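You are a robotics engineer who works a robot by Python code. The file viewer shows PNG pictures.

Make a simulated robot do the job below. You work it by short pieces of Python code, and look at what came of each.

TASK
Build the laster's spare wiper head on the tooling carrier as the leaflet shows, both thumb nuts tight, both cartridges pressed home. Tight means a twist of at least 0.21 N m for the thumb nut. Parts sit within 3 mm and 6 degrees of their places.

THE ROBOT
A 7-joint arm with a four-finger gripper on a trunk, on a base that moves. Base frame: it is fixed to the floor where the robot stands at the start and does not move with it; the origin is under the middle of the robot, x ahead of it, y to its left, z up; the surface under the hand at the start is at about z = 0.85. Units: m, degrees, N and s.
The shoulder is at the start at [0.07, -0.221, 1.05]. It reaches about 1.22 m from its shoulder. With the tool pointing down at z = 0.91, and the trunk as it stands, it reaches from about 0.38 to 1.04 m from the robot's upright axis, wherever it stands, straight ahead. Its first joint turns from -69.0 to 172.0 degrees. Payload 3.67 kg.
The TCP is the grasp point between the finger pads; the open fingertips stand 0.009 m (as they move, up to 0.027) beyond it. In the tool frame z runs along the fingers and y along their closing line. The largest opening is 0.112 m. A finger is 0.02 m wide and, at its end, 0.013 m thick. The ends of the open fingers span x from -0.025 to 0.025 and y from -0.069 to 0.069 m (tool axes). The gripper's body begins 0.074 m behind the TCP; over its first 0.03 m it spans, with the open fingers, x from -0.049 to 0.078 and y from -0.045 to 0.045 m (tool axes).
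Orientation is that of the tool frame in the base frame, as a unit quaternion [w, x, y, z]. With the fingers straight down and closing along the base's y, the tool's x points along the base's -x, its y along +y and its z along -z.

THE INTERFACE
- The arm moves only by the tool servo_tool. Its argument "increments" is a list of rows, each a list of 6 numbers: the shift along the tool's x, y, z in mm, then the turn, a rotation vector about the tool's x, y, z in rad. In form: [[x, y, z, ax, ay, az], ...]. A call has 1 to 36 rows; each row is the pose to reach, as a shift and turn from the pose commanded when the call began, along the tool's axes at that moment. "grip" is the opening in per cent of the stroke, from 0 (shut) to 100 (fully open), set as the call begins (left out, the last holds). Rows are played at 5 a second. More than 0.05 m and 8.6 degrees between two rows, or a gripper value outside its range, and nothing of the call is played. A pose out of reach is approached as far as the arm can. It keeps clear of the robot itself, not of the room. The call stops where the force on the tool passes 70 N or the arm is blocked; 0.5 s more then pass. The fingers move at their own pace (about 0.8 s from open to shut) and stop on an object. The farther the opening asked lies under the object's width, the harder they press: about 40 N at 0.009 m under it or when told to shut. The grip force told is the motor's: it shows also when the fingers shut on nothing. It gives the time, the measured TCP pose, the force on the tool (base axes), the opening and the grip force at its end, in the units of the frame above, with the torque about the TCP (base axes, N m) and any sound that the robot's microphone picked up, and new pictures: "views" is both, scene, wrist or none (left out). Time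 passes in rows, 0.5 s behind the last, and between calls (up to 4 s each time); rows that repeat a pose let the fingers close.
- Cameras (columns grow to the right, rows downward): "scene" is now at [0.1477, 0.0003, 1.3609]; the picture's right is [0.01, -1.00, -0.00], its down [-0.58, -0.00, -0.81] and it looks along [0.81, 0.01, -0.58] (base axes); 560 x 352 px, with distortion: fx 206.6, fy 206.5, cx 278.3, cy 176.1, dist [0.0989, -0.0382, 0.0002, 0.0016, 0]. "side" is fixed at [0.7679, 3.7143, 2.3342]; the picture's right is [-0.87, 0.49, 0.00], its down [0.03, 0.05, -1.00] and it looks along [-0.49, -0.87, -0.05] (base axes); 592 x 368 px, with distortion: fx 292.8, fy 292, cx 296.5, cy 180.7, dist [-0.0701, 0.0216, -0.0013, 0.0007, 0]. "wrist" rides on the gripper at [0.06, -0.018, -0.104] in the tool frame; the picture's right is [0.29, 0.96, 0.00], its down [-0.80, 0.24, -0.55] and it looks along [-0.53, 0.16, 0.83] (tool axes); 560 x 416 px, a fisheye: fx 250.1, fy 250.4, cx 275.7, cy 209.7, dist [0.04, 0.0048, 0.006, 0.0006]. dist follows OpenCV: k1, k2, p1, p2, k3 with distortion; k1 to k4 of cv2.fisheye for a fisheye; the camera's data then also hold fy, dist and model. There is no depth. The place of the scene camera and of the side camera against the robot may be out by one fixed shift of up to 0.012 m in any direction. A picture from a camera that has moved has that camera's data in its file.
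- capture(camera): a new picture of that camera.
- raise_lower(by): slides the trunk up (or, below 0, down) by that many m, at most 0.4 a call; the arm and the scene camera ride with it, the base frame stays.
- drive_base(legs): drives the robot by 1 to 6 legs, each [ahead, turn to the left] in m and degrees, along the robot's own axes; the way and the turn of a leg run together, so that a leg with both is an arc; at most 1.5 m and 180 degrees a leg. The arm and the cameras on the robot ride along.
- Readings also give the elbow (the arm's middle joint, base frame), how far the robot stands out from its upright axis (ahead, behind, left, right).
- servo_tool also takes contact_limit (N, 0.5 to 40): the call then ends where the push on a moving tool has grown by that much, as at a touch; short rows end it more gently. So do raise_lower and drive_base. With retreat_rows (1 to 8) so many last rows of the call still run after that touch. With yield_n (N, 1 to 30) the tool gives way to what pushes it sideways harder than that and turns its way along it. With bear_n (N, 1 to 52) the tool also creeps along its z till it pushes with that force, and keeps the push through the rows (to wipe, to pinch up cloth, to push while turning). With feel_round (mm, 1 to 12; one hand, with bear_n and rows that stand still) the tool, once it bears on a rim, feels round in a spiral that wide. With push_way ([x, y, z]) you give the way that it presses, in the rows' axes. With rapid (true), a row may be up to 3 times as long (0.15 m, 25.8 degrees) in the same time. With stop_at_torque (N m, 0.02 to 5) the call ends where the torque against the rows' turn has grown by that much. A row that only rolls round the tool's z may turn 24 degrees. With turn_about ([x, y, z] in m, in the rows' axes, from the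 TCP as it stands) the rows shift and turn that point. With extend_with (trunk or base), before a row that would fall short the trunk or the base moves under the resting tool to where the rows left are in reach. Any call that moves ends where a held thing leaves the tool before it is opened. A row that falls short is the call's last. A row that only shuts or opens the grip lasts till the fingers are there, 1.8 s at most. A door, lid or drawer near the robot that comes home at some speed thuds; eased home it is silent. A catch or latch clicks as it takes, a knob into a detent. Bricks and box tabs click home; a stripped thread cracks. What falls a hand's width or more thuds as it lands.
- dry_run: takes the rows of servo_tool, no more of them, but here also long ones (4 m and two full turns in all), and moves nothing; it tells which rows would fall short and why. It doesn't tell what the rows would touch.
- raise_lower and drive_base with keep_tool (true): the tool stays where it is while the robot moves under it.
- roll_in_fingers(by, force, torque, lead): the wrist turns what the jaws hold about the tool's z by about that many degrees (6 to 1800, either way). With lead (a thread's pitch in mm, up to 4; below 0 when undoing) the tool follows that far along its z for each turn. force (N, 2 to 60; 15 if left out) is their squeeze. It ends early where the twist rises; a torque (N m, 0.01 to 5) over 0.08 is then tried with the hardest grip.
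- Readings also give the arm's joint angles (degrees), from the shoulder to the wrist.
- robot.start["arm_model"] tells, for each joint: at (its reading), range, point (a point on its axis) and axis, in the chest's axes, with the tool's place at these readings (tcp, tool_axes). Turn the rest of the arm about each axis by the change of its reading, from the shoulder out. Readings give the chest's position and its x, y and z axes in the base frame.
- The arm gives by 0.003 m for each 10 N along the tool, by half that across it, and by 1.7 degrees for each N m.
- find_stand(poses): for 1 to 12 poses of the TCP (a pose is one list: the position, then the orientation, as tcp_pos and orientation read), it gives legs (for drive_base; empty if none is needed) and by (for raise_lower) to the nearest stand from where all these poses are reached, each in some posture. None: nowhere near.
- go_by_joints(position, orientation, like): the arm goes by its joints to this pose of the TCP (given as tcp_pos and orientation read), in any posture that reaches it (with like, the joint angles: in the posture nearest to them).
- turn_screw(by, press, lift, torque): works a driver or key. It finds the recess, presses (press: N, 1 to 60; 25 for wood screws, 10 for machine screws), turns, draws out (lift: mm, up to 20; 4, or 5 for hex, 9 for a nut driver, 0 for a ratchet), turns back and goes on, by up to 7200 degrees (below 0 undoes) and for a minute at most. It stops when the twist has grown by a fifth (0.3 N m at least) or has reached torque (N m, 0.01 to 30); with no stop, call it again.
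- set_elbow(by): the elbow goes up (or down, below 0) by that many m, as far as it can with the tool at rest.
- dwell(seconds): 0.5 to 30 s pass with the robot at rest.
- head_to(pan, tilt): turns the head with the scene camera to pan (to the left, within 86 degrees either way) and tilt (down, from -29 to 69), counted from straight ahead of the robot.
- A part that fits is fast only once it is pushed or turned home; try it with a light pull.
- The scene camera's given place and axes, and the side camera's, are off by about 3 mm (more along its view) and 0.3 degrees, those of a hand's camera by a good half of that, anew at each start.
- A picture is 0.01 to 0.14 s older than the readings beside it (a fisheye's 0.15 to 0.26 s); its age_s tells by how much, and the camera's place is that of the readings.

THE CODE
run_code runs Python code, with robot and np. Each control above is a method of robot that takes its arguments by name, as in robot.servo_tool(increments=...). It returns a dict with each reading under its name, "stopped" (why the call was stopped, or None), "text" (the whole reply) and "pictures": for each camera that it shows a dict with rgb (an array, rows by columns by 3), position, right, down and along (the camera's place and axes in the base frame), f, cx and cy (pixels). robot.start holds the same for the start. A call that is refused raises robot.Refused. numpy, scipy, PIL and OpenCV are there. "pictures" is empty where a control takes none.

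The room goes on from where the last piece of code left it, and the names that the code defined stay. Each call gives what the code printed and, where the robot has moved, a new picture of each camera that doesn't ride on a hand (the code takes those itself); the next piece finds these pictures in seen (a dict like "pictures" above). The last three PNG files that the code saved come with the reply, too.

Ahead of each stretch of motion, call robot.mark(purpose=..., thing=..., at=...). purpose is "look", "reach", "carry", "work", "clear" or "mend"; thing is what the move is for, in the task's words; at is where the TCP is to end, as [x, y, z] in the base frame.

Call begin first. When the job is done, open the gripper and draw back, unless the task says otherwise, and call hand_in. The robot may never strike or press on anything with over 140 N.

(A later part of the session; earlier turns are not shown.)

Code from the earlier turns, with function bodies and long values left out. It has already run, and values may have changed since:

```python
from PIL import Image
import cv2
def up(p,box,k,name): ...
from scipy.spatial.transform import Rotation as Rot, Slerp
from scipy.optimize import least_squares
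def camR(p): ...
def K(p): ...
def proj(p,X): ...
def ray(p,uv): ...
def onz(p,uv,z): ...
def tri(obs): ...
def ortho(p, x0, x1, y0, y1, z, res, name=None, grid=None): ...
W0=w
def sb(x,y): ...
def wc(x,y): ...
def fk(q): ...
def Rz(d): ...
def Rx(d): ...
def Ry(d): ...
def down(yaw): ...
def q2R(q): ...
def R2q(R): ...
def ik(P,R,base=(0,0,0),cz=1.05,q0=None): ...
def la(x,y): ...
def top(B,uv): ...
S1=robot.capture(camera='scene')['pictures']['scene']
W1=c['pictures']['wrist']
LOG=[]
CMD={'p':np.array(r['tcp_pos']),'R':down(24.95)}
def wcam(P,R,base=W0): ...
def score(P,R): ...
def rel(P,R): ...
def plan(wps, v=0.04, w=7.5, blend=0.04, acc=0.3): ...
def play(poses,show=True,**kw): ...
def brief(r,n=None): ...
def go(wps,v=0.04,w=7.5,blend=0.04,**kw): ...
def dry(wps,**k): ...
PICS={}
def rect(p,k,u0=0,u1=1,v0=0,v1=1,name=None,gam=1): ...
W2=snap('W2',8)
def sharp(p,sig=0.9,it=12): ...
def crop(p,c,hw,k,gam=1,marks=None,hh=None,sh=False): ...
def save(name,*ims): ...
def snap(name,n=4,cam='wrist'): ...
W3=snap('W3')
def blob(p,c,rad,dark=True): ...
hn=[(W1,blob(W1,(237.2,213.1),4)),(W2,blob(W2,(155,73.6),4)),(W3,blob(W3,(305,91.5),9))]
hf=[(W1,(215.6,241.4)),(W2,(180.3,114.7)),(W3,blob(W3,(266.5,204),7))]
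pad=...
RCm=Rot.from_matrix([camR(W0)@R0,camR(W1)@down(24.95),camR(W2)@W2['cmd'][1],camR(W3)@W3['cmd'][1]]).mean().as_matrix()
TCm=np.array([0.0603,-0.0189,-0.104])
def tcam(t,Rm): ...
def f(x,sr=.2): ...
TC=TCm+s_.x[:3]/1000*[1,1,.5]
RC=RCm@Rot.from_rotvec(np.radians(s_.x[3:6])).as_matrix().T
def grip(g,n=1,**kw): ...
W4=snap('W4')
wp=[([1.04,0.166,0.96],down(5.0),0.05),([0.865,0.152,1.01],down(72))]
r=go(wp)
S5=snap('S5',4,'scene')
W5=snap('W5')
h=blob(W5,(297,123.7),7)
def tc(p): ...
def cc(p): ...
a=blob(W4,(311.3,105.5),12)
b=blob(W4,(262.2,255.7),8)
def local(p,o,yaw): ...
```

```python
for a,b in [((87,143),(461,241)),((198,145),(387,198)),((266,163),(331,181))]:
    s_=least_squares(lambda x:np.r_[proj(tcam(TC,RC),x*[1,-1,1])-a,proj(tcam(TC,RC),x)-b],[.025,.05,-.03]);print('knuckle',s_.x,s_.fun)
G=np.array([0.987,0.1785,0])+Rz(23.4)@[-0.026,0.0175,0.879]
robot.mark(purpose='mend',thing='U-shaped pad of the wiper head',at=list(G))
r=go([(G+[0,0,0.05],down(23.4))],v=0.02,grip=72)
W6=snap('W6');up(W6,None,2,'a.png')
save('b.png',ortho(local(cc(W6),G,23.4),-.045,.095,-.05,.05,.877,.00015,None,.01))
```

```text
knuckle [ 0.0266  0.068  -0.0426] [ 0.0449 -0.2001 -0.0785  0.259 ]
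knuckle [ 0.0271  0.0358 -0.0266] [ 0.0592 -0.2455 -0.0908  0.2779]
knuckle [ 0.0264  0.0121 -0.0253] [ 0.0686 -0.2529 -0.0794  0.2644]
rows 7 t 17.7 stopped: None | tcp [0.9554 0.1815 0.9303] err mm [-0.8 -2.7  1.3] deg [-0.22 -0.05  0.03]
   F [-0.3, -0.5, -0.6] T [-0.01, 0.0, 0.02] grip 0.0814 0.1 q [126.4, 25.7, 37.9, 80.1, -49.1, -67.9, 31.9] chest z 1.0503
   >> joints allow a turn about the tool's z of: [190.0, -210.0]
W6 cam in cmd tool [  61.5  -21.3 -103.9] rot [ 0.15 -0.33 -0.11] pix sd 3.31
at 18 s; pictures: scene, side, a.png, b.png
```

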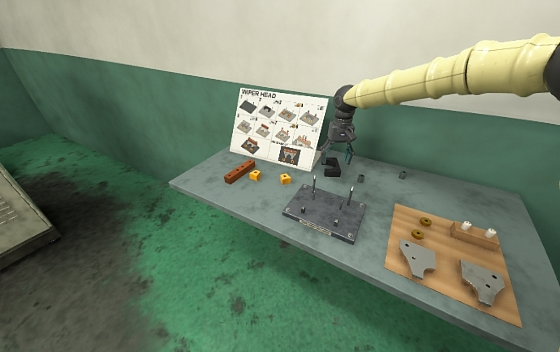

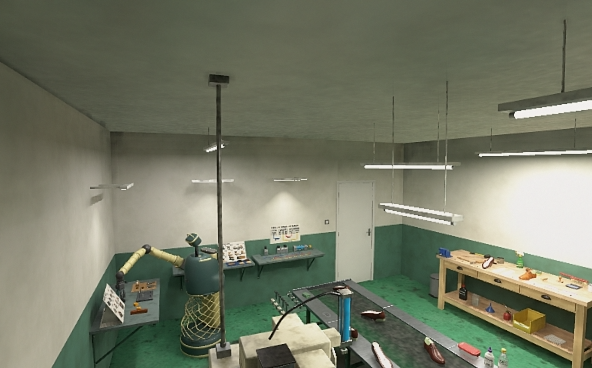

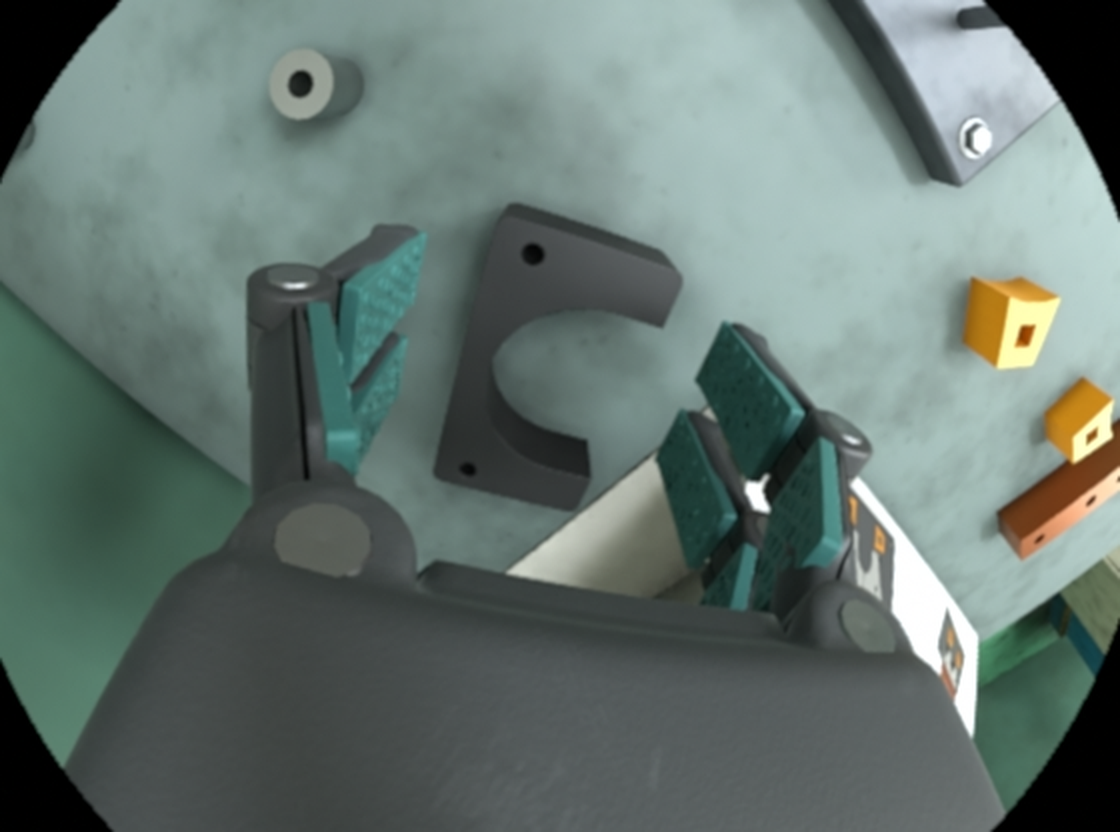

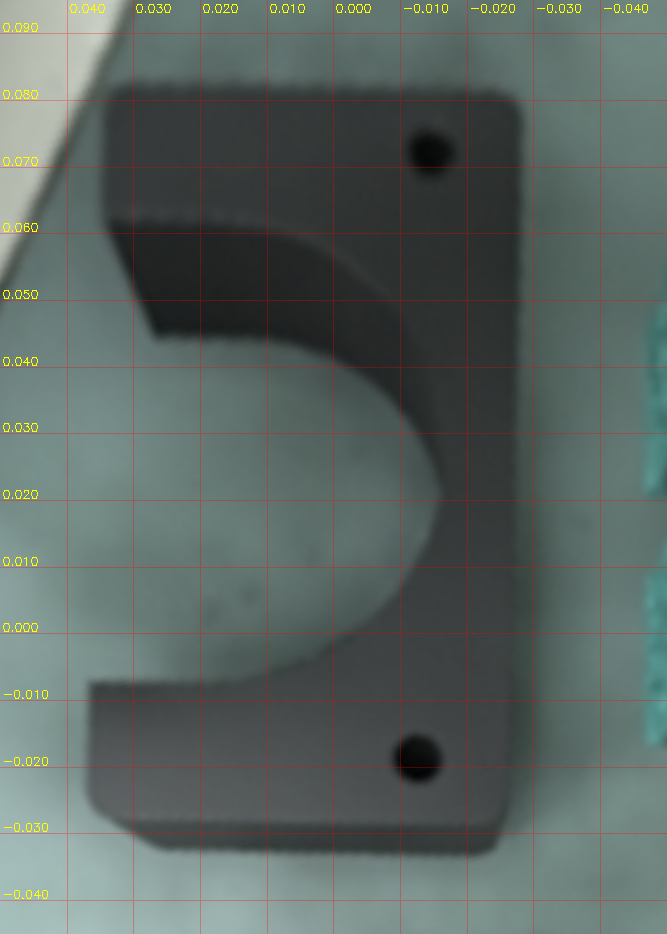

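```python
G2=G+Rz(23.4)@[0.001,0.0047,0];G2[2]=0.878
robot.mark(purpose='mend',thing='U-shaped pad of the wiper head',at=list(G2))
r=go([(G2+[0,0,0.028],down(22.15),0.01),(G2,down(22.15))],v=0.02)
r=grip(0)
W7=snap('W7')
robot.mark(purpose='carry',thing='U-shaped pad of the wiper head',at=[0.714,0.127,0.896])
r=go([(G2+[0,0,0.015],down(22.15))],v=0.015)
W8=snap('W8');up(W8,None,2,'a.png')
save('b.png',ortho(local(cc(W7),G2,22.15),-.045,.095,-.05,.05,.877,.00015,None,.01),ortho(local(cc(W8),G2,22.15),-.045,.095,-.05,.05,.892,.00015,None,.01))
```

```text
rows 6 t 19.3 stopped: None | tcp [0.9558 0.1866 0.8809] err mm [ 0.6 -2.3  2.9] deg [-0.11 -0.02  0.11]
   F [-0.3, -0.2, 1.0] T [0.03, -0.01, 0.03] grip 0.0814 0.1 q [123.5, 25.0, 36.8, 80.7, -49.9, -64.1, 34.0] chest z 1.0505
   >> joints allow a turn about the tool's z of: [190.0, -210.0]
rows 1 t 20.4 stopped: None | tcp [0.9555 0.1868 0.8811] err mm [ 0.3 -2.1  3.1] deg [-0.11 -0.02  0.11]
   F [0.4, 0.7, 0.3] T [0.07, -0.12, 0.04] grip 0.064 39.1 q [123.5, 24.9, 36.8, 80.7, -49.9, -64.1, 34.0] chest z 1.0505
   >> mean force: [-0.29, -0.29, 0.71]
   >> joints allow a turn about the tool's z of: [190.0, -210.0]
W7 cam in cmd tool [  62.6  -20.6 -105.2] rot [ 0.16 -0.21 -0.09] pix sd 1.46
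rows 4 t 21.7 stopped: None | tcp [0.9546 0.1861 0.894 ] err mm [-0.6 -2.8  1. ] deg [-0.13  0.09  0.11]
   F [0.8, 0.0, -2.0] T [-0.02, 0.05, 0.01] grip 0.064 39.5 q [124.5, 25.1, 36.8, 80.7, -49.3, -64.9, 33.7] chest z 1.0505
   >> joints allow a turn about the tool's z of: [190.0, -210.0]
W8 cam in cmd tool [  64.   -22.1 -103.5] rot [ 0.03 -0.11 -0.05] pix sd 3.22
at 22 s; pictures: scene, side, a.png, b.png
```

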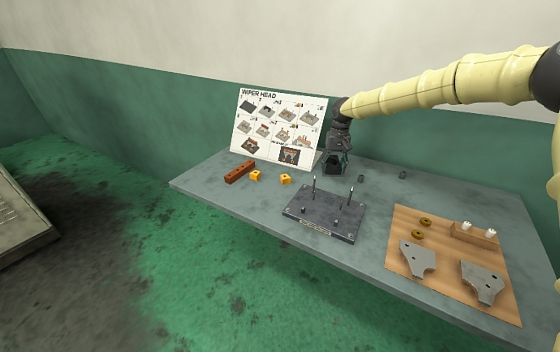

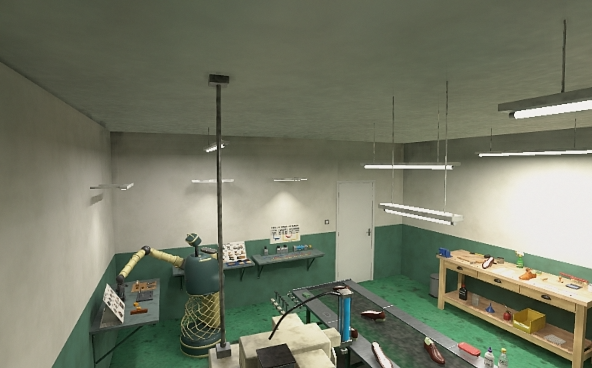

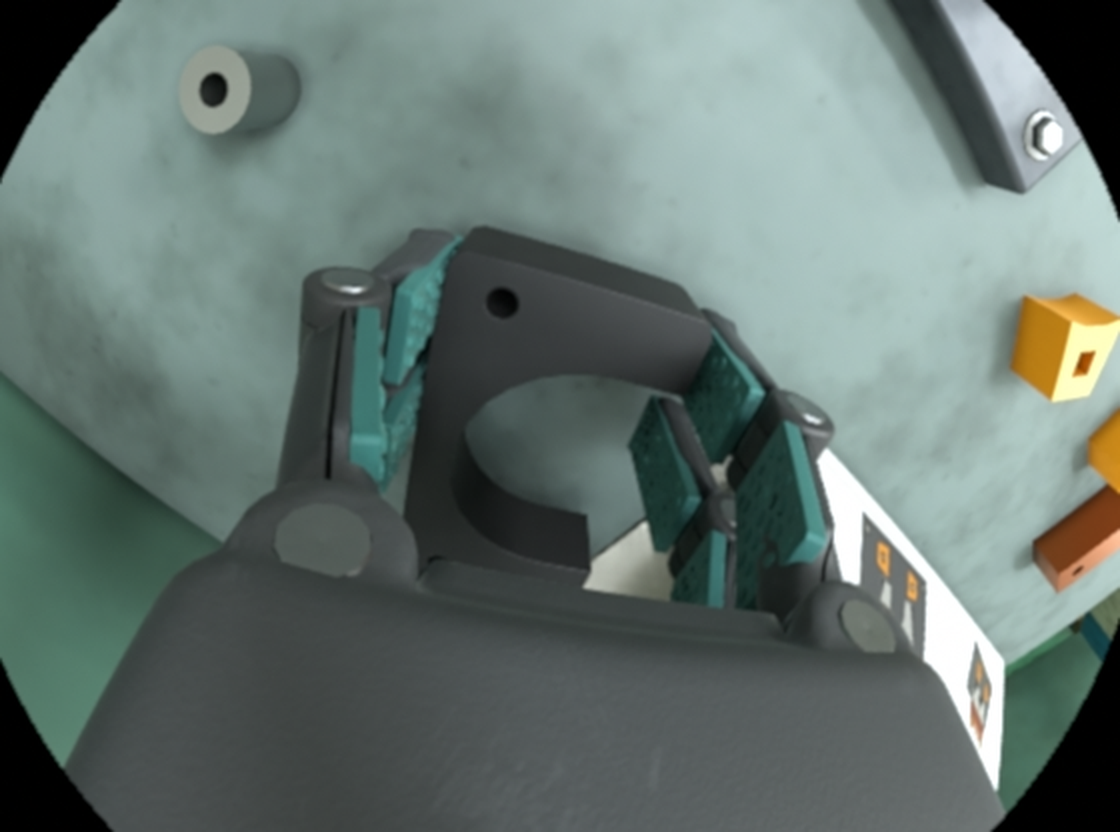

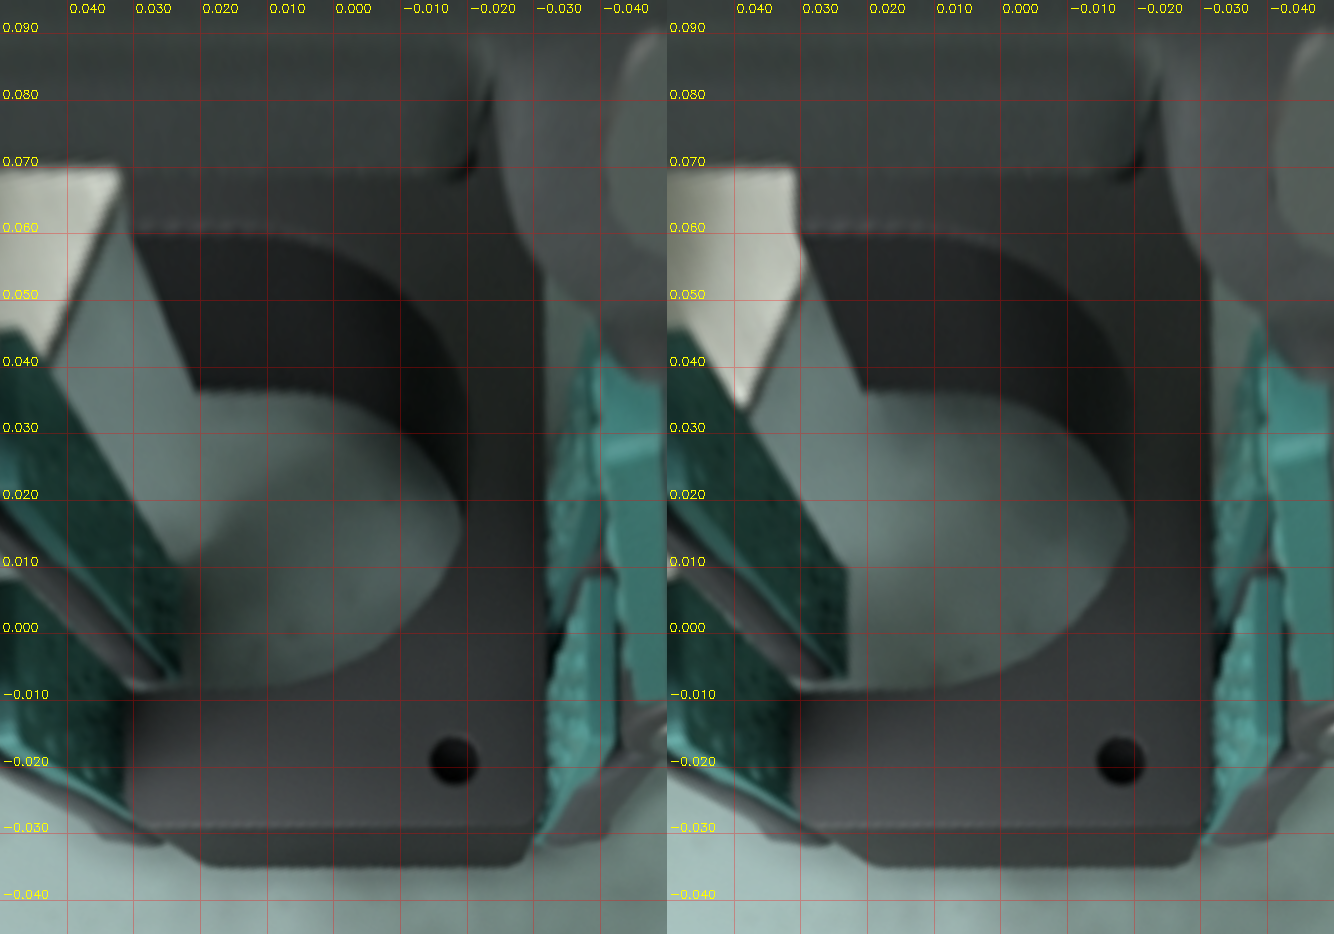

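```python
TCG=np.array([0.0602,-0.0186,-0.1042])  # camera place as the readings give it
SEG={'i':[i for i,l in enumerate(LOG) if l[2]['stopped']][-1],'shift':[]}
def resync(apply=True,last=8):
    i0=max([0]+[i for i,l in enumerate(LOG) if l[2]['stopped'] or l[2].get('_cut')]);i0=max(i0,len(LOG)-last)
    E=[];A=[];prev=None
    for p_,R_,r_ in LOG[i0:]:
        if np.linalg.norm(r_['ft_force'])>5: continue
        if prev is not None and np.linalg.norm(prev-p_)<1e-5: continue
        prev=p_
        E.append(np.array(r_['tcp_pos'])-p_);A.append(Rot.from_matrix(q2R(r_['orientation'])@R_.T).as_rotvec())
    ids={id(l[2]):l for l in LOG[i0:]};prev=None
    for n,p in PICS.items():
        if p['model']=='fisheye' and id(p['read']) in ids and np.linalg.norm(p['read']['ft_force'])<5:
            p_,R_,_=ids[id(p['read'])]
            if prev is not None and np.linalg.norm(prev-p_)<1e-5: continue
            prev=p_
            E.append(p['position']-p_-R_@TCG);A.append(Rot.from_matrix(camR(p).T@RCm@R_.T).as_rotvec())
    e=np.mean(E,0);a=np.mean(A,0)
    print('resync n',len(E),'mm',np.round(e*1000,2),'sd',np.round(np.std(E,0)*1000,2),'deg',np.round(np.degrees(a),2))
    if apply: shiftcmd(e,a,i0)
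def shiftcmd(e,a=(0,0,0),i0=None):
    if i0 is None: i0=max([0]+[i for i,l in enumerate(LOG) if l[2]['stopped'] or l[2].get('_cut')])
    dR=Rot.from_rotvec(a).as_matrix();CMD['p']=CMD['p']+e;CMD['R']=dR@CMD['R']
    for i in range(i0,len(LOG)): LOG[i]=(LOG[i][0]+e,dR@LOG[i][1],LOG[i][2])
    ids={id(l[2]) for l in LOG[i0:]}
    for p in PICS.values():
        if id(p['read']) in ids: p['cmd']=(p['cmd'][0]+e,dR@p['cmd'][1])
resync()
wp=[([0.95,0.183,0.975],down(22.15),0.05),([0.83,0.15,1.005],down(60),0.05),([0.73,0.131,0.995],down(85.1))]
r=go(wp,v=0.035)
W9=snap('W9');up(W9,None,2,'a.png');save('b.png',crop(W9,(290,170),130,5,.7,hh=110))
```

```text
resync n 8 mm [-0.61 -2.57  0.52] sd [0.83 1.1  1.2 ] deg [-0.12  0.04  0.07]
rows 14 t 24.9 stopped: None | tcp [0.7312 0.1311 0.9935] err mm [ 1.2  0.1 -1.5] deg [-0.25 -0.23 -0.21]
   F [0.7, 0.7, -2.2] T [-0.04, 0.01, -0.01] grip 0.064 39.9 q [139.7, 39.2, 46.6, 114.0, -58.2, -71.1, -5.3] chest z 1.0503
   >> joints allow a turn about the tool's z of: [240.0, -170.0]
W9 cam in cmd tool [  61.9  -18.9 -102.2] rot [ 0.13 -0.24  0.19] pix sd 1.09
crop origin 160 60 k 5
at 25 s; pictures: scene, side, a.png, b.png
```

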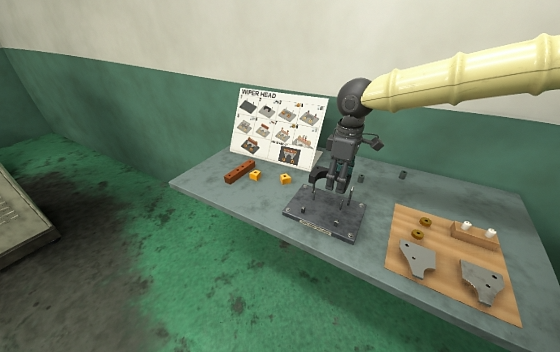

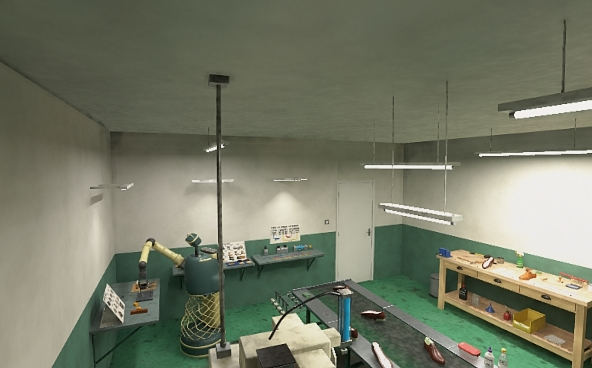

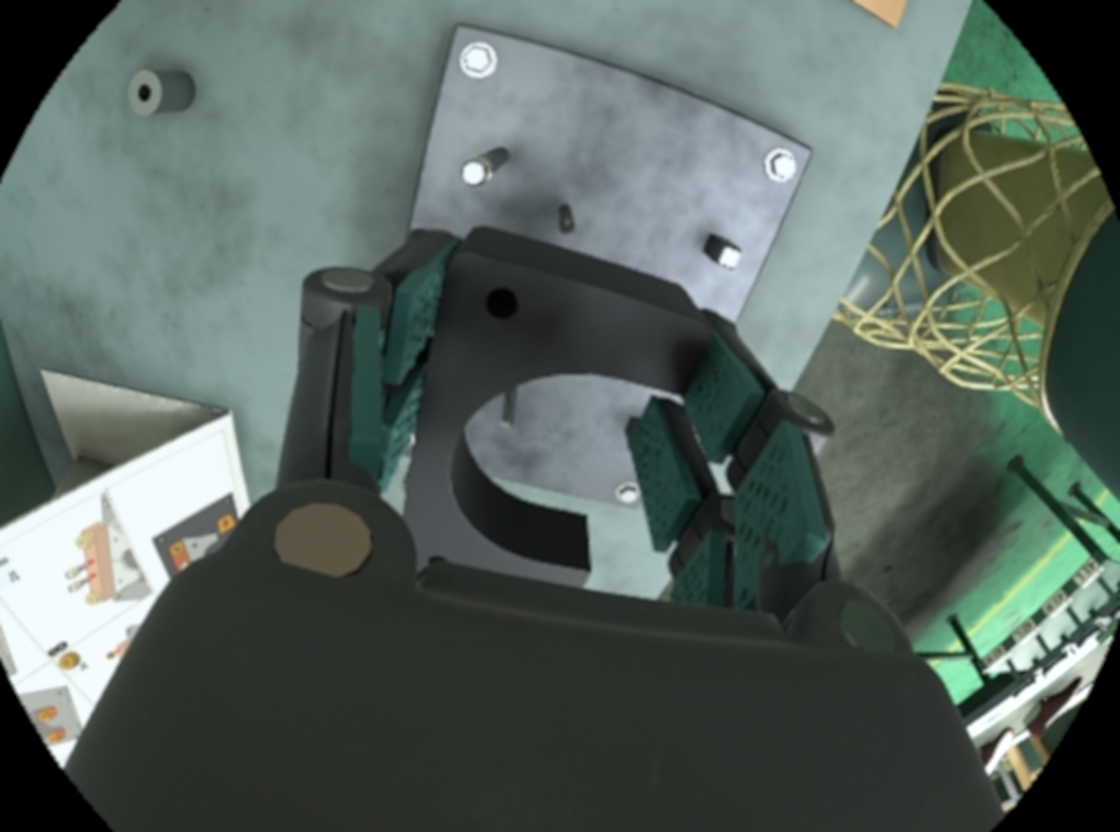

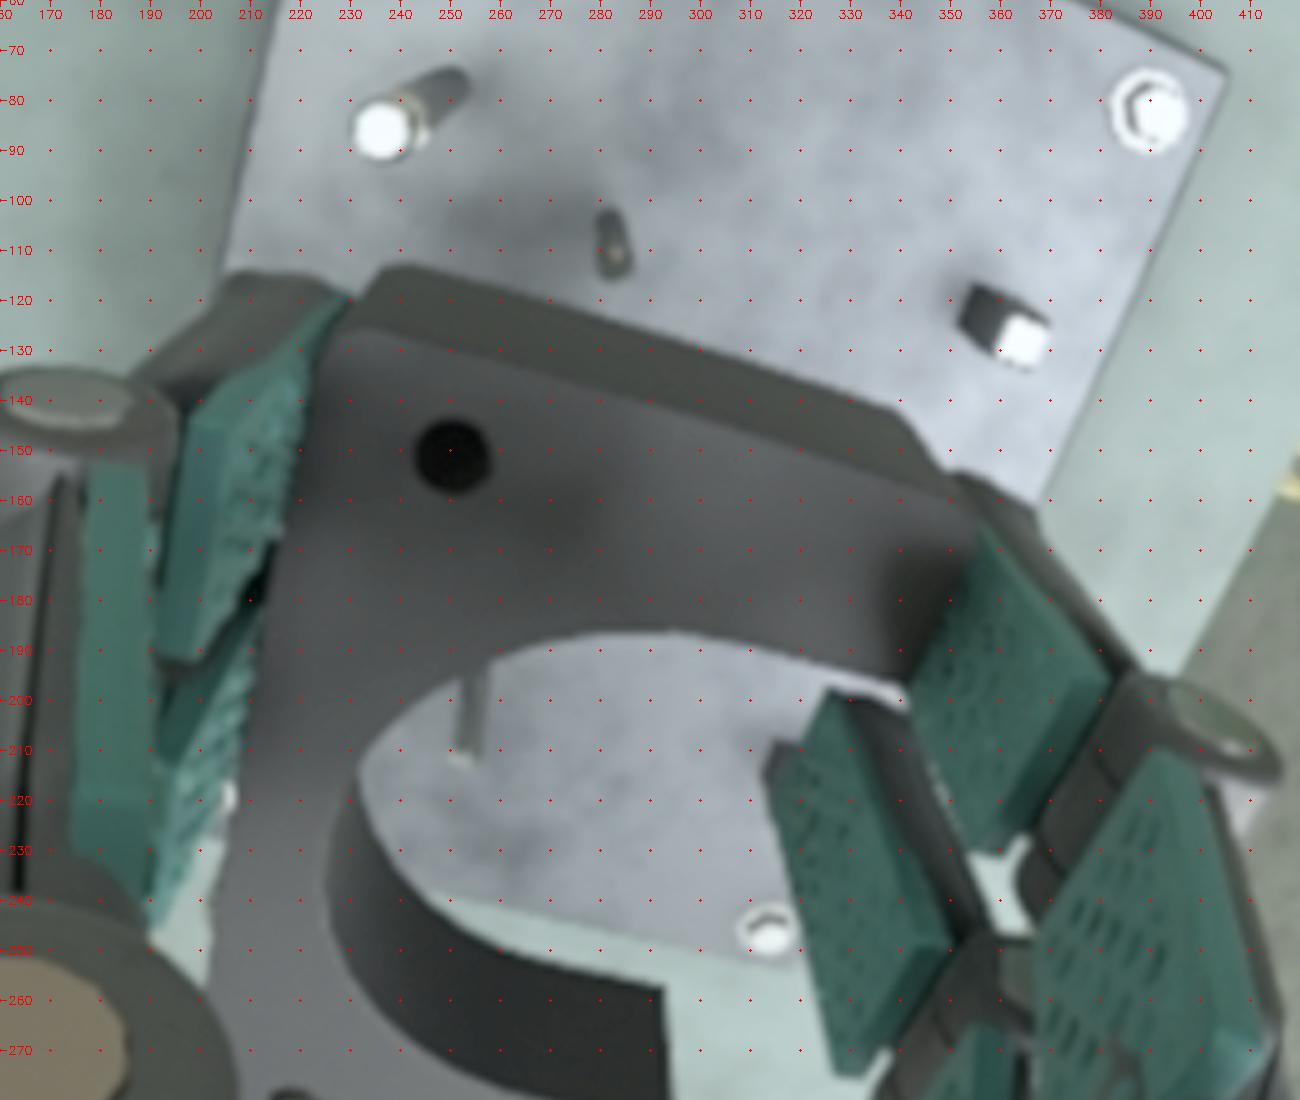

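```python
def tiles(name,items,hw=14,k=12,gam=.8,cols=4):
    import io,contextlib
    ims=[]
    for it in items:
        p,c=it[0],it[1]
        with contextlib.redirect_stdout(io.StringIO()): ims.append(np.pad(crop(p,c,hw,k,gam,marks=it[2] if len(it)>2 else None),((0,4),(0,4),(0,0))))
    while len(ims)%cols: ims.append(np.zeros_like(ims[0]))
    Image.fromarray(np.vstack([np.hstack(ims[i:i+cols]) for i in range(0,len(ims),cols)])).save(name)
tiles('a.png',[(W9,(239,30)),(W9,(390,82)),(W9,(313,246)),(W9,(241,83)),(W9,(283,109)),(W9,(254,205)),(W9,(360,125)),(W9,(230,14)),(W5,(467,110)),(W5,(533,78)),(W6,(487,68)),(W8,(522,68))])
tiles('b.png',[(W5,(224,40)),(W6,(151,42)),(W8,(107,45)),(W9,(72,46)),(W1,(214,165)),(W2,(97,57)),(W3,(19,64)),(W5,(52,20)),(W0,(301,270)),(W2,(80,103)),(W5,(474,66)),(W5,(494,38))])
```

```text
at 25 s; pictures: a.png, b.png
```

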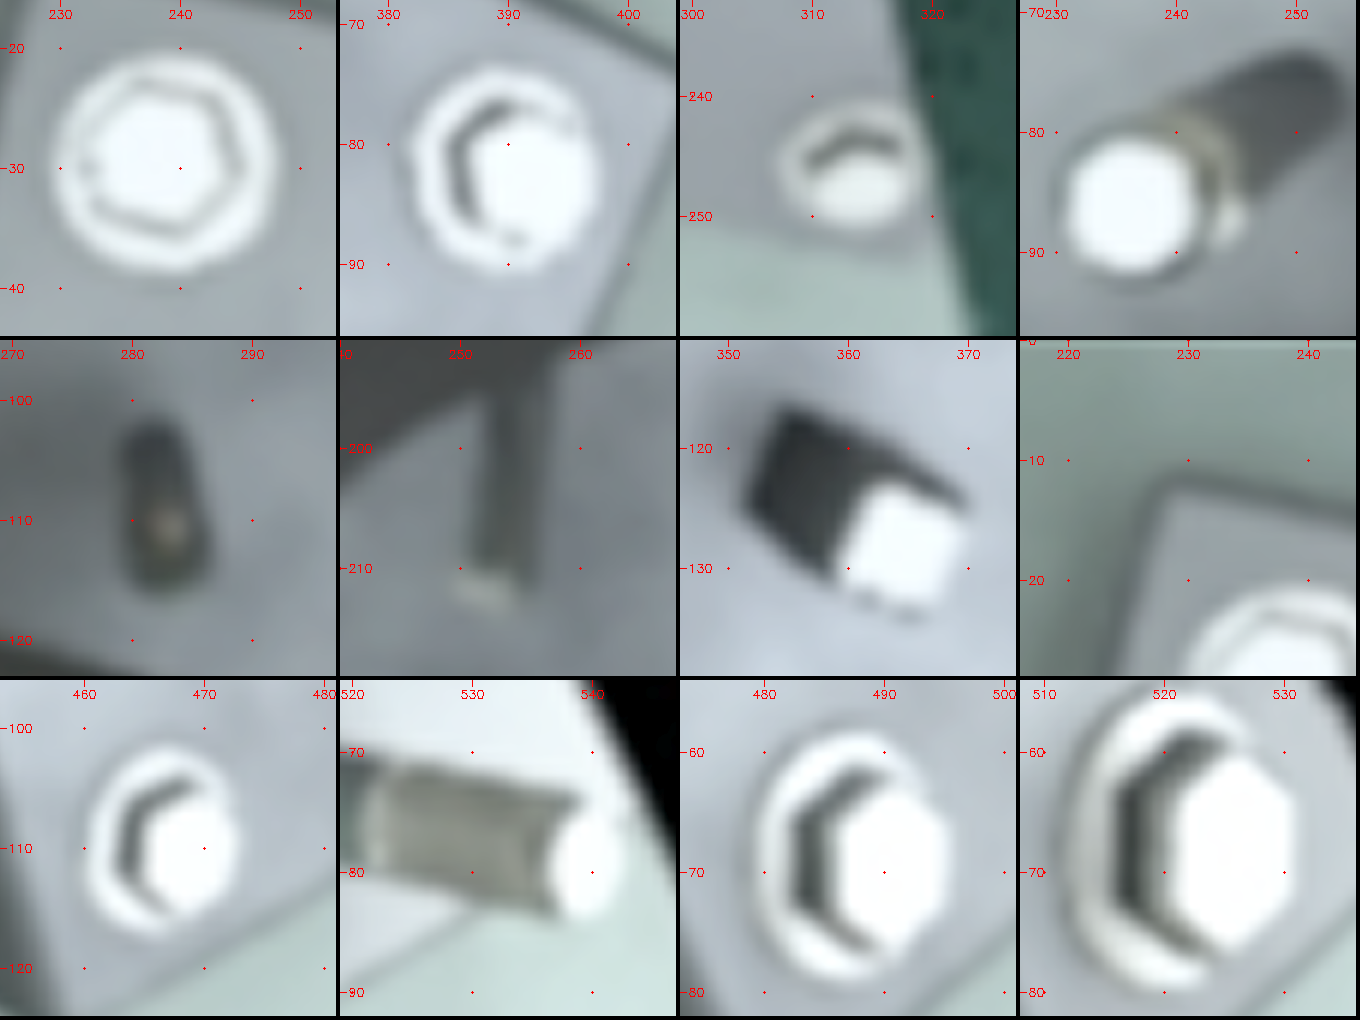

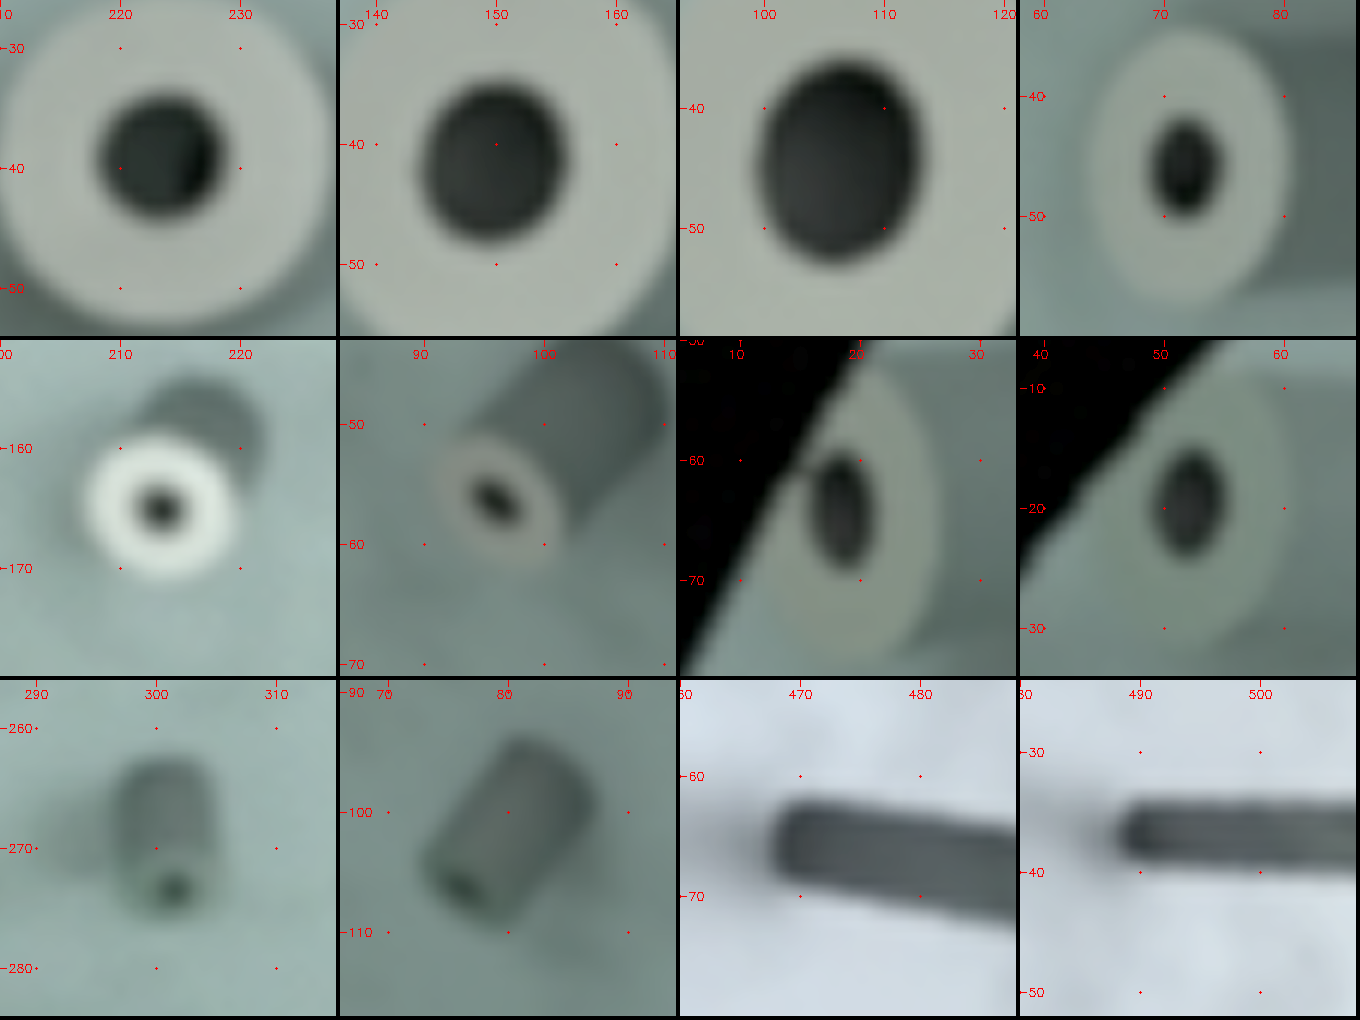

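```python
W0['cmd']=None;W0['read']=robot.start;PICS['W0']=W0
W1['cmd']=None;W1['read']={'tcp_pos':[0.7877,0.0778,1.1776],'orientation':[0,-0.216,0.976,0],'ft_force':[0,0,0]};PICS['W1']=W1
OBS={}
def ob(img,s=0.3,**k):
    for n,uv in k.items(): OBS[(img,n)]=(np.array(uv,float),s)
ob('W9',washFR=(238.6,29.7),hexFR=(237.9,29.2),washNR=(389.7,82.2),hexNR=(391.5,83),washNL=(313.3,245.8),hexNL=(313.7,247.7),studR=(236.3,86),studbR=(250.1,77.2),pinR=(282.9,112.7),pinbR=(281.7,104.3),pegR=(364.2,127.8),slA=(71.8,46))
ob('W9',.6,pinL=(253.2,211.2),corFR=(228.5,12.2),corNR=(405.6,74.2))
ob('W5',washFL=(466.4,109.4),hexFL=(468.6,110.4),studL=(539.4,79.2),studbL=(470.3,65.3),pinbL=(490.2,36.5),slA=(223.6,39.1),slB=(52,19.6),blk1=(476.3,187.3),blk2=(501.5,234.3))
ob('W5',.6,corFL=(458.5,126))
ob('W6',washFL=(487.2,68.6),hexFL=(490.7,69.6),slA=(149.8,41.4),blk1=blob(W6,(512.5,167.5),8),blk2=blob(W6,(545.5,217.5),5))
ob('W8',washFL=(520.6,67.3),hexFL=(525.7,68.4),slA=(106.4,44.5),blk1=blob(W8,(542,181.5),8))
ob('W1',washNR=(332.3,25.2),washNL=(402.3,120.9),washFL=(341.4,168.3),washFR=(264.5,84.1),pegR=(348,53.8),pegL=(387.2,107.1),pinR=(316.9,88.7),pinL=(354.3,134.3),studR=(293.7,100.2),studL=(349.6,164.2),slA=(213.5,165),blk1=(364.3,205.1),bn=hn[0][1],bf=hf[0][1])
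ob('W1',.5,pinbR=(313.2,86.5),pinbL=(347.4,127.4),studbL=(337.8,146.2),studbR=(290,92.6),corNR=(332.7,13.5),corFL=(339.7,177.2),corFR=(253.3,84.2))
ob('W0',washNR=(437.1,138.6),washNL=(490.5,177.2),washFL=(455.5,223.7),pegR=(453.6,158.8),slB=(301.5,273.4),blk1=(473.2,238.4),blk2=(500.4,238.7))
ob('W0',.6,pinR=(440.9,194.3),pinbR=(430.8,184.8),pinL=(465.5,209),pinbL=(456.2,199.2),studbL=(451.3,212.8))
ob('W2',slA=(96,56.5),slB=(76.2,106.3),bn=hn[1][1],bf=hf[1][1])
ob('W3',slA=(18.5,64.3),bn=hn[2][1],bf=hf[2][1])
GN=['x','y','z','yaw','pinv','pinh','studu','studv','studh','pegu','pegv','pegh','sF','sN','sv','wh','hh','cF','cN','cv']
GV=dict(zip(GN,[734,151.5,868,-4.9,46,40,34,62,79,-72,53,22,54,-87,100,1,5,68,-101,114]))
def cpt(n,g):
    s=1 if n[-1]=='L' else -1;b=n[:-1]
    t={'pin':(0,g['pinv'],g['pinh']),'pinb':(0,g['pinv'],0),'stud':(g['studu'],g['studv'],g['studh']),'studb':(g['studu'],g['studv'],0),'peg':(g['pegu'],g['pegv'],g['pegh']),
       'washF':(g['sF'],g['sv'],g['wh']),'washN':(g['sN'],g['sv'],g['wh']),'hexF':(g['sF'],g['sv'],g['hh']),'hexN':(g['sN'],g['sv'],g['hh']),'corF':(g['cF'],g['cv'],0),'corN':(g['cN'],g['cv'],0)}.get(b)
    if t is None or n[-1] not in 'LR': return None
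    return car(t[0],s*t[1],t[2],g)
def car(u,v,h,g=None):
    g=g or GV;c,s=np.cos(np.radians(g['yaw'])),np.sin(np.radians(g['yaw']))
    return np.array([g['x']+c*u-s*v,g['y']+s*u+c*v,g['z']+h])/1000
PT={};POSE={};HE=np.array([-1.4,.3,-1.4,-.08,.38,-.03,25.3,5.1,9.2,27,46.7,1.1])
def rv(d): return cv2.Rodrigues(np.radians(np.asarray(d,float)))[0]
def prior(p):
    Ps=[np.array(p['read']['tcp_pos'])];Rs=[q2R(p['read']['orientation'])];Rc=camR(p).T@RCm
    Ps.append(p['position']-Rs[0]@TCG);Rs.append(Rc)
    if p['cmd'] is not None and np.linalg.norm(p['read']['ft_force'])<5: Ps.append(p['cmd'][0]);Rs.append(p['cmd'][1])
    return np.mean(Ps,0),Rot.from_matrix(Rs).mean().as_matrix(),1/np.sqrt(len(Ps))
def ba(verbose=True):
    global TC,RC,HE
    imgs=sorted({k[0] for k in OBS},key=lambda s:int(s[1:]));pr={i:prior(PICS[i]) for i in imgs}
    free=sorted({k[1] for k in OBS if cpt(k[1],GV) is None and sum(1 for j in OBS if j[1]==k[1])>1})
    for n in free:
        if n not in PT: PT[n]=tri([(wcam(*pr[i][:2]),OBS[(i,m)][0]) for i,m in OBS if m==n])[0]
    by={i:[n for j,n in OBS if j==i and (n in free or cpt(n,GV) is not None)] for i in imgs}
    UV={i:np.array([OBS[(i,n)][0] for n in by[i]]) for i in imgs};SG={i:np.array([OBS[(i,n)][1] for n in by[i]])[:,None] for i in imgs}
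    x0=np.r_[HE,[GV[k] for k in GN],np.zeros(6*len(imgs)),np.ravel([PT[n]*1000 for n in free])];o=12+len(GN)
    def unpack(x):
        return dict(zip(GN,x[12:o])),x[o:o+6*len(imgs)].reshape(-1,6),dict(zip(free,x[o+6*len(imgs):].reshape(-1,3)/1000))
    names={n for i in imgs for n in by[i]}
    def F(x,rep=False):
        g,dp,pt=unpack(x);t=TCm+x[:3]/1000;Rm=RCm@rv(x[3:6]).T;pf=f(x[:12]);pf[:2*len(pad)]*=.5;out=[pf]
        X={n:(pt[n] if n in pt else cpt(n,g)) for n in names}
        for k,i in enumerate(imgs):
            P=pr[i][0]+dp[k,:3]/1000;R=rv(dp[k,3:])@pr[i][1]
            if by[i]:
                e=proj(tcam(P+R@t,Rm@R.T),np.array([X[n] for n in by[i]]))-UV[i];out.append((e/SG[i]).ravel())
            out.append(dp[k]/np.r_[[.9]*3,[.13]*3]/pr[i][2])
            if rep:
                POSE[i]=(P,R)
                bad=[(n,np.round(a,1)) for n,a,s in zip(by[i],e,SG[i]) if np.abs(a).max()>2.5*s] if by[i] else []
                if verbose or bad or i==imgs[-1]: print(i,np.round(dp[k],2),'vs cmd',None if PICS[i]['cmd'] is None else (np.round((P-PICS[i]['cmd'][0])*1000,1),np.round(np.degrees(Rot.from_matrix(R@PICS[i]['cmd'][1].T).as_rotvec()),2)),bad)
        return np.concatenate(out)
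    s=least_squares(F,x0,loss='soft_l1',f_scale=2,max_nfev=25,x_scale='jac');F(s.x,True)
    g,dp,pt=unpack(s.x);GV.update(g);PT.update(pt);HE=s.x[:12];TC=TCm+HE[:3]/1000;RC=RCm@rv(HE[3:6]).T
    sd=np.sqrt(np.diag(np.linalg.pinv(s.jac.T@s.jac)))
    print('HE',np.round(HE,2),np.round(sd[:6],2));print({k:(round(float(g[k]),2),round(float(sd[12+j]),2)) for j,k in enumerate(GN)})
    if verbose: print({n:np.round(PT[n],4) for n in free})
ba()
def bc(n): return wcam(*POSE[n],base=PICS[n])
# pad in the hand
h=blob(W9,(250.5,151.2),11);print(h,blob(W8,(250.5,151.2),11))
for z in (0,.002,.004): print(z,onz(tc(W9),h,z),onz(tc(W9),(341.5,197),z),onz(tc(W8),(294.6,285.5),z),onz(tc(W9),(201.5,257),z))
for z in (.028,.030,.032): print(z,onz(tc(W9),(293,257),z),onz(tc(W9),(290,127),z))
```

```text
W0 [-0.12 -0.25 -0.11 -0.    0.01 -0.02] vs cmd None []
W1 [ 0.17  0.33 -0.06  0.    0.06  0.1 ] vs cmd None [('bn', array([11. ,  7.6])), ('bf', array([ 1.3, -2.7]))]
W2 [ 0.04 -0.14 -0.08 -0.05  0.02  0.05] vs cmd (array([-0.1,  0.1,  0.6]), array([-0.15,  0.  ,  0.  ])) [('bf', array([-0.3, -3.2]))]
W3 [-12.23   9.33  -0.09   0.1   -0.03 -14.47] vs cmd (array([-11.3,   9.1,  -0.4]), array([  0.08,   0.05, -14.5 ])) [('slA', array([118.8, -44.5])), ('bf', array([-0. ,  4.1]))]
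W5 [ 0.3  -0.32 -0.03  0.03 -0.04 -0.25] vs cmd (array([ 0.8,  0.5, -0.7]), array([ 0.05, -0.1 , -0.31])) []
W6 [ 0.71 -0.29  0.29  0.   -0.01  0.14] vs cmd (array([ 0.8, -0.6,  0.2]), array([-0.02, -0.05,  0.15])) []
W8 [ 0.13 -0.51 -0.67 -0.   -0.02  0.1 ] vs cmd (array([-0.5, -1.3, -1. ]), array([0.01, 0.07, 0.11])) []
W9 [-0.04  0.09  0.73 -0.02 -0.07 -0.01] vs cmd (array([ 0.6, -0.6, -0.5]), array([-0.16, -0.16, -0.13])) []
HE [-0.32  0.15 -1.1  -0.11 -0.08 -0.05 25.47  5.14  9.2  27.02 46.35  1.17] [0.41 0.25 0.8  0.07 0.07 0.08]
{'x': (734.7, 0.41), 'y': (152.66, 0.47), 'z': (869.77, 1.02), 'yaw': (-4.87, 0.1), 'pinv': (46.33, 0.2), 'pinh': (39.6, 0.73), 'studu': (34.05, 0.2), 'studv': (62.32, 0.19), 'studh': (80.26, 0.42), 'pegu': (-72.4, 0.36), 'pegv': (53.5, 0.26), 'pegh': (21.26, 0.81), 'sF': (54.22, 0.22), 'sN': (-86.53, 0.29), 'sv': (100.33, 0.22), 'wh': (1.51, 0.42), 'hh': (5.51, 0.43), 'cF': (67.14, 0.42), 'cN': (-99.27, 0.6), 'cv': (113.46, 0.38)}
{'bf': array([1.0855, 0.1729, 0.8734]), 'blk1': array([0.816 , 0.3409, 0.8767]), 'blk2': array([0.7899, 0.4592, 0.8768]), 'bn': array([0.9852, 0.1844, 0.8988]), 'slA': array([0.9453, 0.0689, 0.8765]), 'slB': array([ 1.0393, -0.074 ,  0.8767])}
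[250.4595 151.4401] [250.8574 150.9353]
0 [ 0.0193 -0.0182  0.    ] [0.0095 0.0307 0.    ] [-0.0609  0.0306  0.    ] [-0.0529 -0.0315  0.    ]
0.002 [ 0.0186 -0.0182  0.002 ] [0.0086 0.0317 0.002 ] [-0.0632  0.0316  0.002 ] [-0.0551 -0.0317  0.002 ]
0.004 [ 0.0178 -0.0182  0.004 ] [0.0076 0.0326 0.004 ] [-0.0655  0.0325  0.004 ] [-0.0572 -0.032   0.004 ]
0.028 [-0.0618  0.0313  0.028 ] [ 0.0284 -0.0012  0.028 ]
0.03 [-0.0636  0.0321  0.03  ] [ 0.0279 -0.0009  0.03  ]
0.032 [-0.0655  0.0329  0.032 ] [ 0.0274 -0.0006  0.032 ]
at 25 s; pictures: none, as the robot has not moved
```

```python
OBS[('W3','slB')]=OBS.pop(('W3','slA'));PT.clear();ba()
def circ(c,r,n=40):
    a=np.linspace(0,2*np.pi,n);return np.array(c)+r*np.stack([np.cos(a),np.sin(a),0*a],1)
tiles('a.png',[(W8,(293,259)),(W8,(293,285)),(W8,(218,279)),(W8,(240,117)),(W9,(293,259)),(W9,(293,285)),(W9,(218,279)),(W9,(240,117)),(W8,(340,194)),(W8,(340,146)),(W9,(340,194)),(W9,(340,146))],gam=.5)
P9,R9=POSE['W9']
for n in('pinR','pinL'): print(n,cpt(n,GV),R9.T@(cpt(n,GV)-P9))
```

```text
W0 [ 0.01  0.15 -0.11  0.03  0.01 -0.02] vs cmd None []
W1 [-0.16  0.5   0.1   0.02  0.04  0.06] vs cmd None []
W2 [-0.06  0.04  0.07 -0.   -0.    0.  ] vs cmd (array([-0.2,  0.3,  0.7]), array([-0.1 , -0.02, -0.05])) []
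W3 [ 0.44 -0.4  -0.3   0.   -0.01  0.04] vs cmd (array([ 1.4, -0.6, -0.7]), array([-0.02,  0.06,  0.02])) []
W5 [-0.3   0.03 -0.07  0.03 -0.05 -0.33] vs cmd (array([ 0.2,  0.8, -0.8]), array([ 0.04, -0.11, -0.39])) []
W6 [0.17 0.03 0.21 0.02 0.   0.07] vs cmd (array([ 0.3, -0.3,  0.2]), array([-0.01, -0.03,  0.08])) []
W8 [-0.35 -0.26 -0.61  0.01 -0.01  0.03] vs cmd (array([-1. , -1.1, -0.9]), array([0.02, 0.08, 0.04])) []
W9 [ 0.22  0.12  0.76 -0.02 -0.08  0.02] vs cmd (array([ 0.9, -0.6, -0.5]), array([-0.16, -0.17, -0.1 ])) []
HE [-0.82  0.3  -0.48 -0.07 -0.1  -0.12 25.26  5.11  9.01 26.49 45.97  0.83] [0.39 0.24 0.76 0.07 0.07 0.07]
{'x': (734.93, 0.4), 'y': (153.14, 0.45), 'z': (869.39, 0.97), 'yaw': (-4.79, 0.09), 'pinv': (46.31, 0.19), 'pinh': (39.52, 0.72), 'studu': (34.01, 0.2), 'studv': (62.28, 0.19), 'studh': (80.15, 0.42), 'pegu': (-72.35, 0.35), 'pegv': (53.47, 0.25), 'pegh': (21.12, 0.79), 'sF': (54.2, 0.22), 'sN': (-86.45, 0.28), 'sv': (100.24, 0.21), 'wh': (1.42, 0.41), 'hh': (5.41, 0.42), 'cF': (67.14, 0.42), 'cN': (-99.14, 0.59), 'cv': (113.36, 0.37)}
{'bf': array([1.0899, 0.1741, 0.8783]), 'blk1': array([0.8161, 0.3413, 0.8762]), 'blk2': array([0.7898, 0.4598, 0.876 ]), 'bn': array([0.9987, 0.1659, 0.8778]), 'slA': array([0.9448, 0.0701, 0.877 ]), 'slB': array([ 1.0387, -0.0729,  0.8769])}
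pinR [0.7311 0.107  0.9089] [ 0.0231 -0.002   0.0856]
pinL [0.7388 0.1993 0.9089] [-0.0695 -0.0016  0.0854]
at 25 s; pictures: a.png
```

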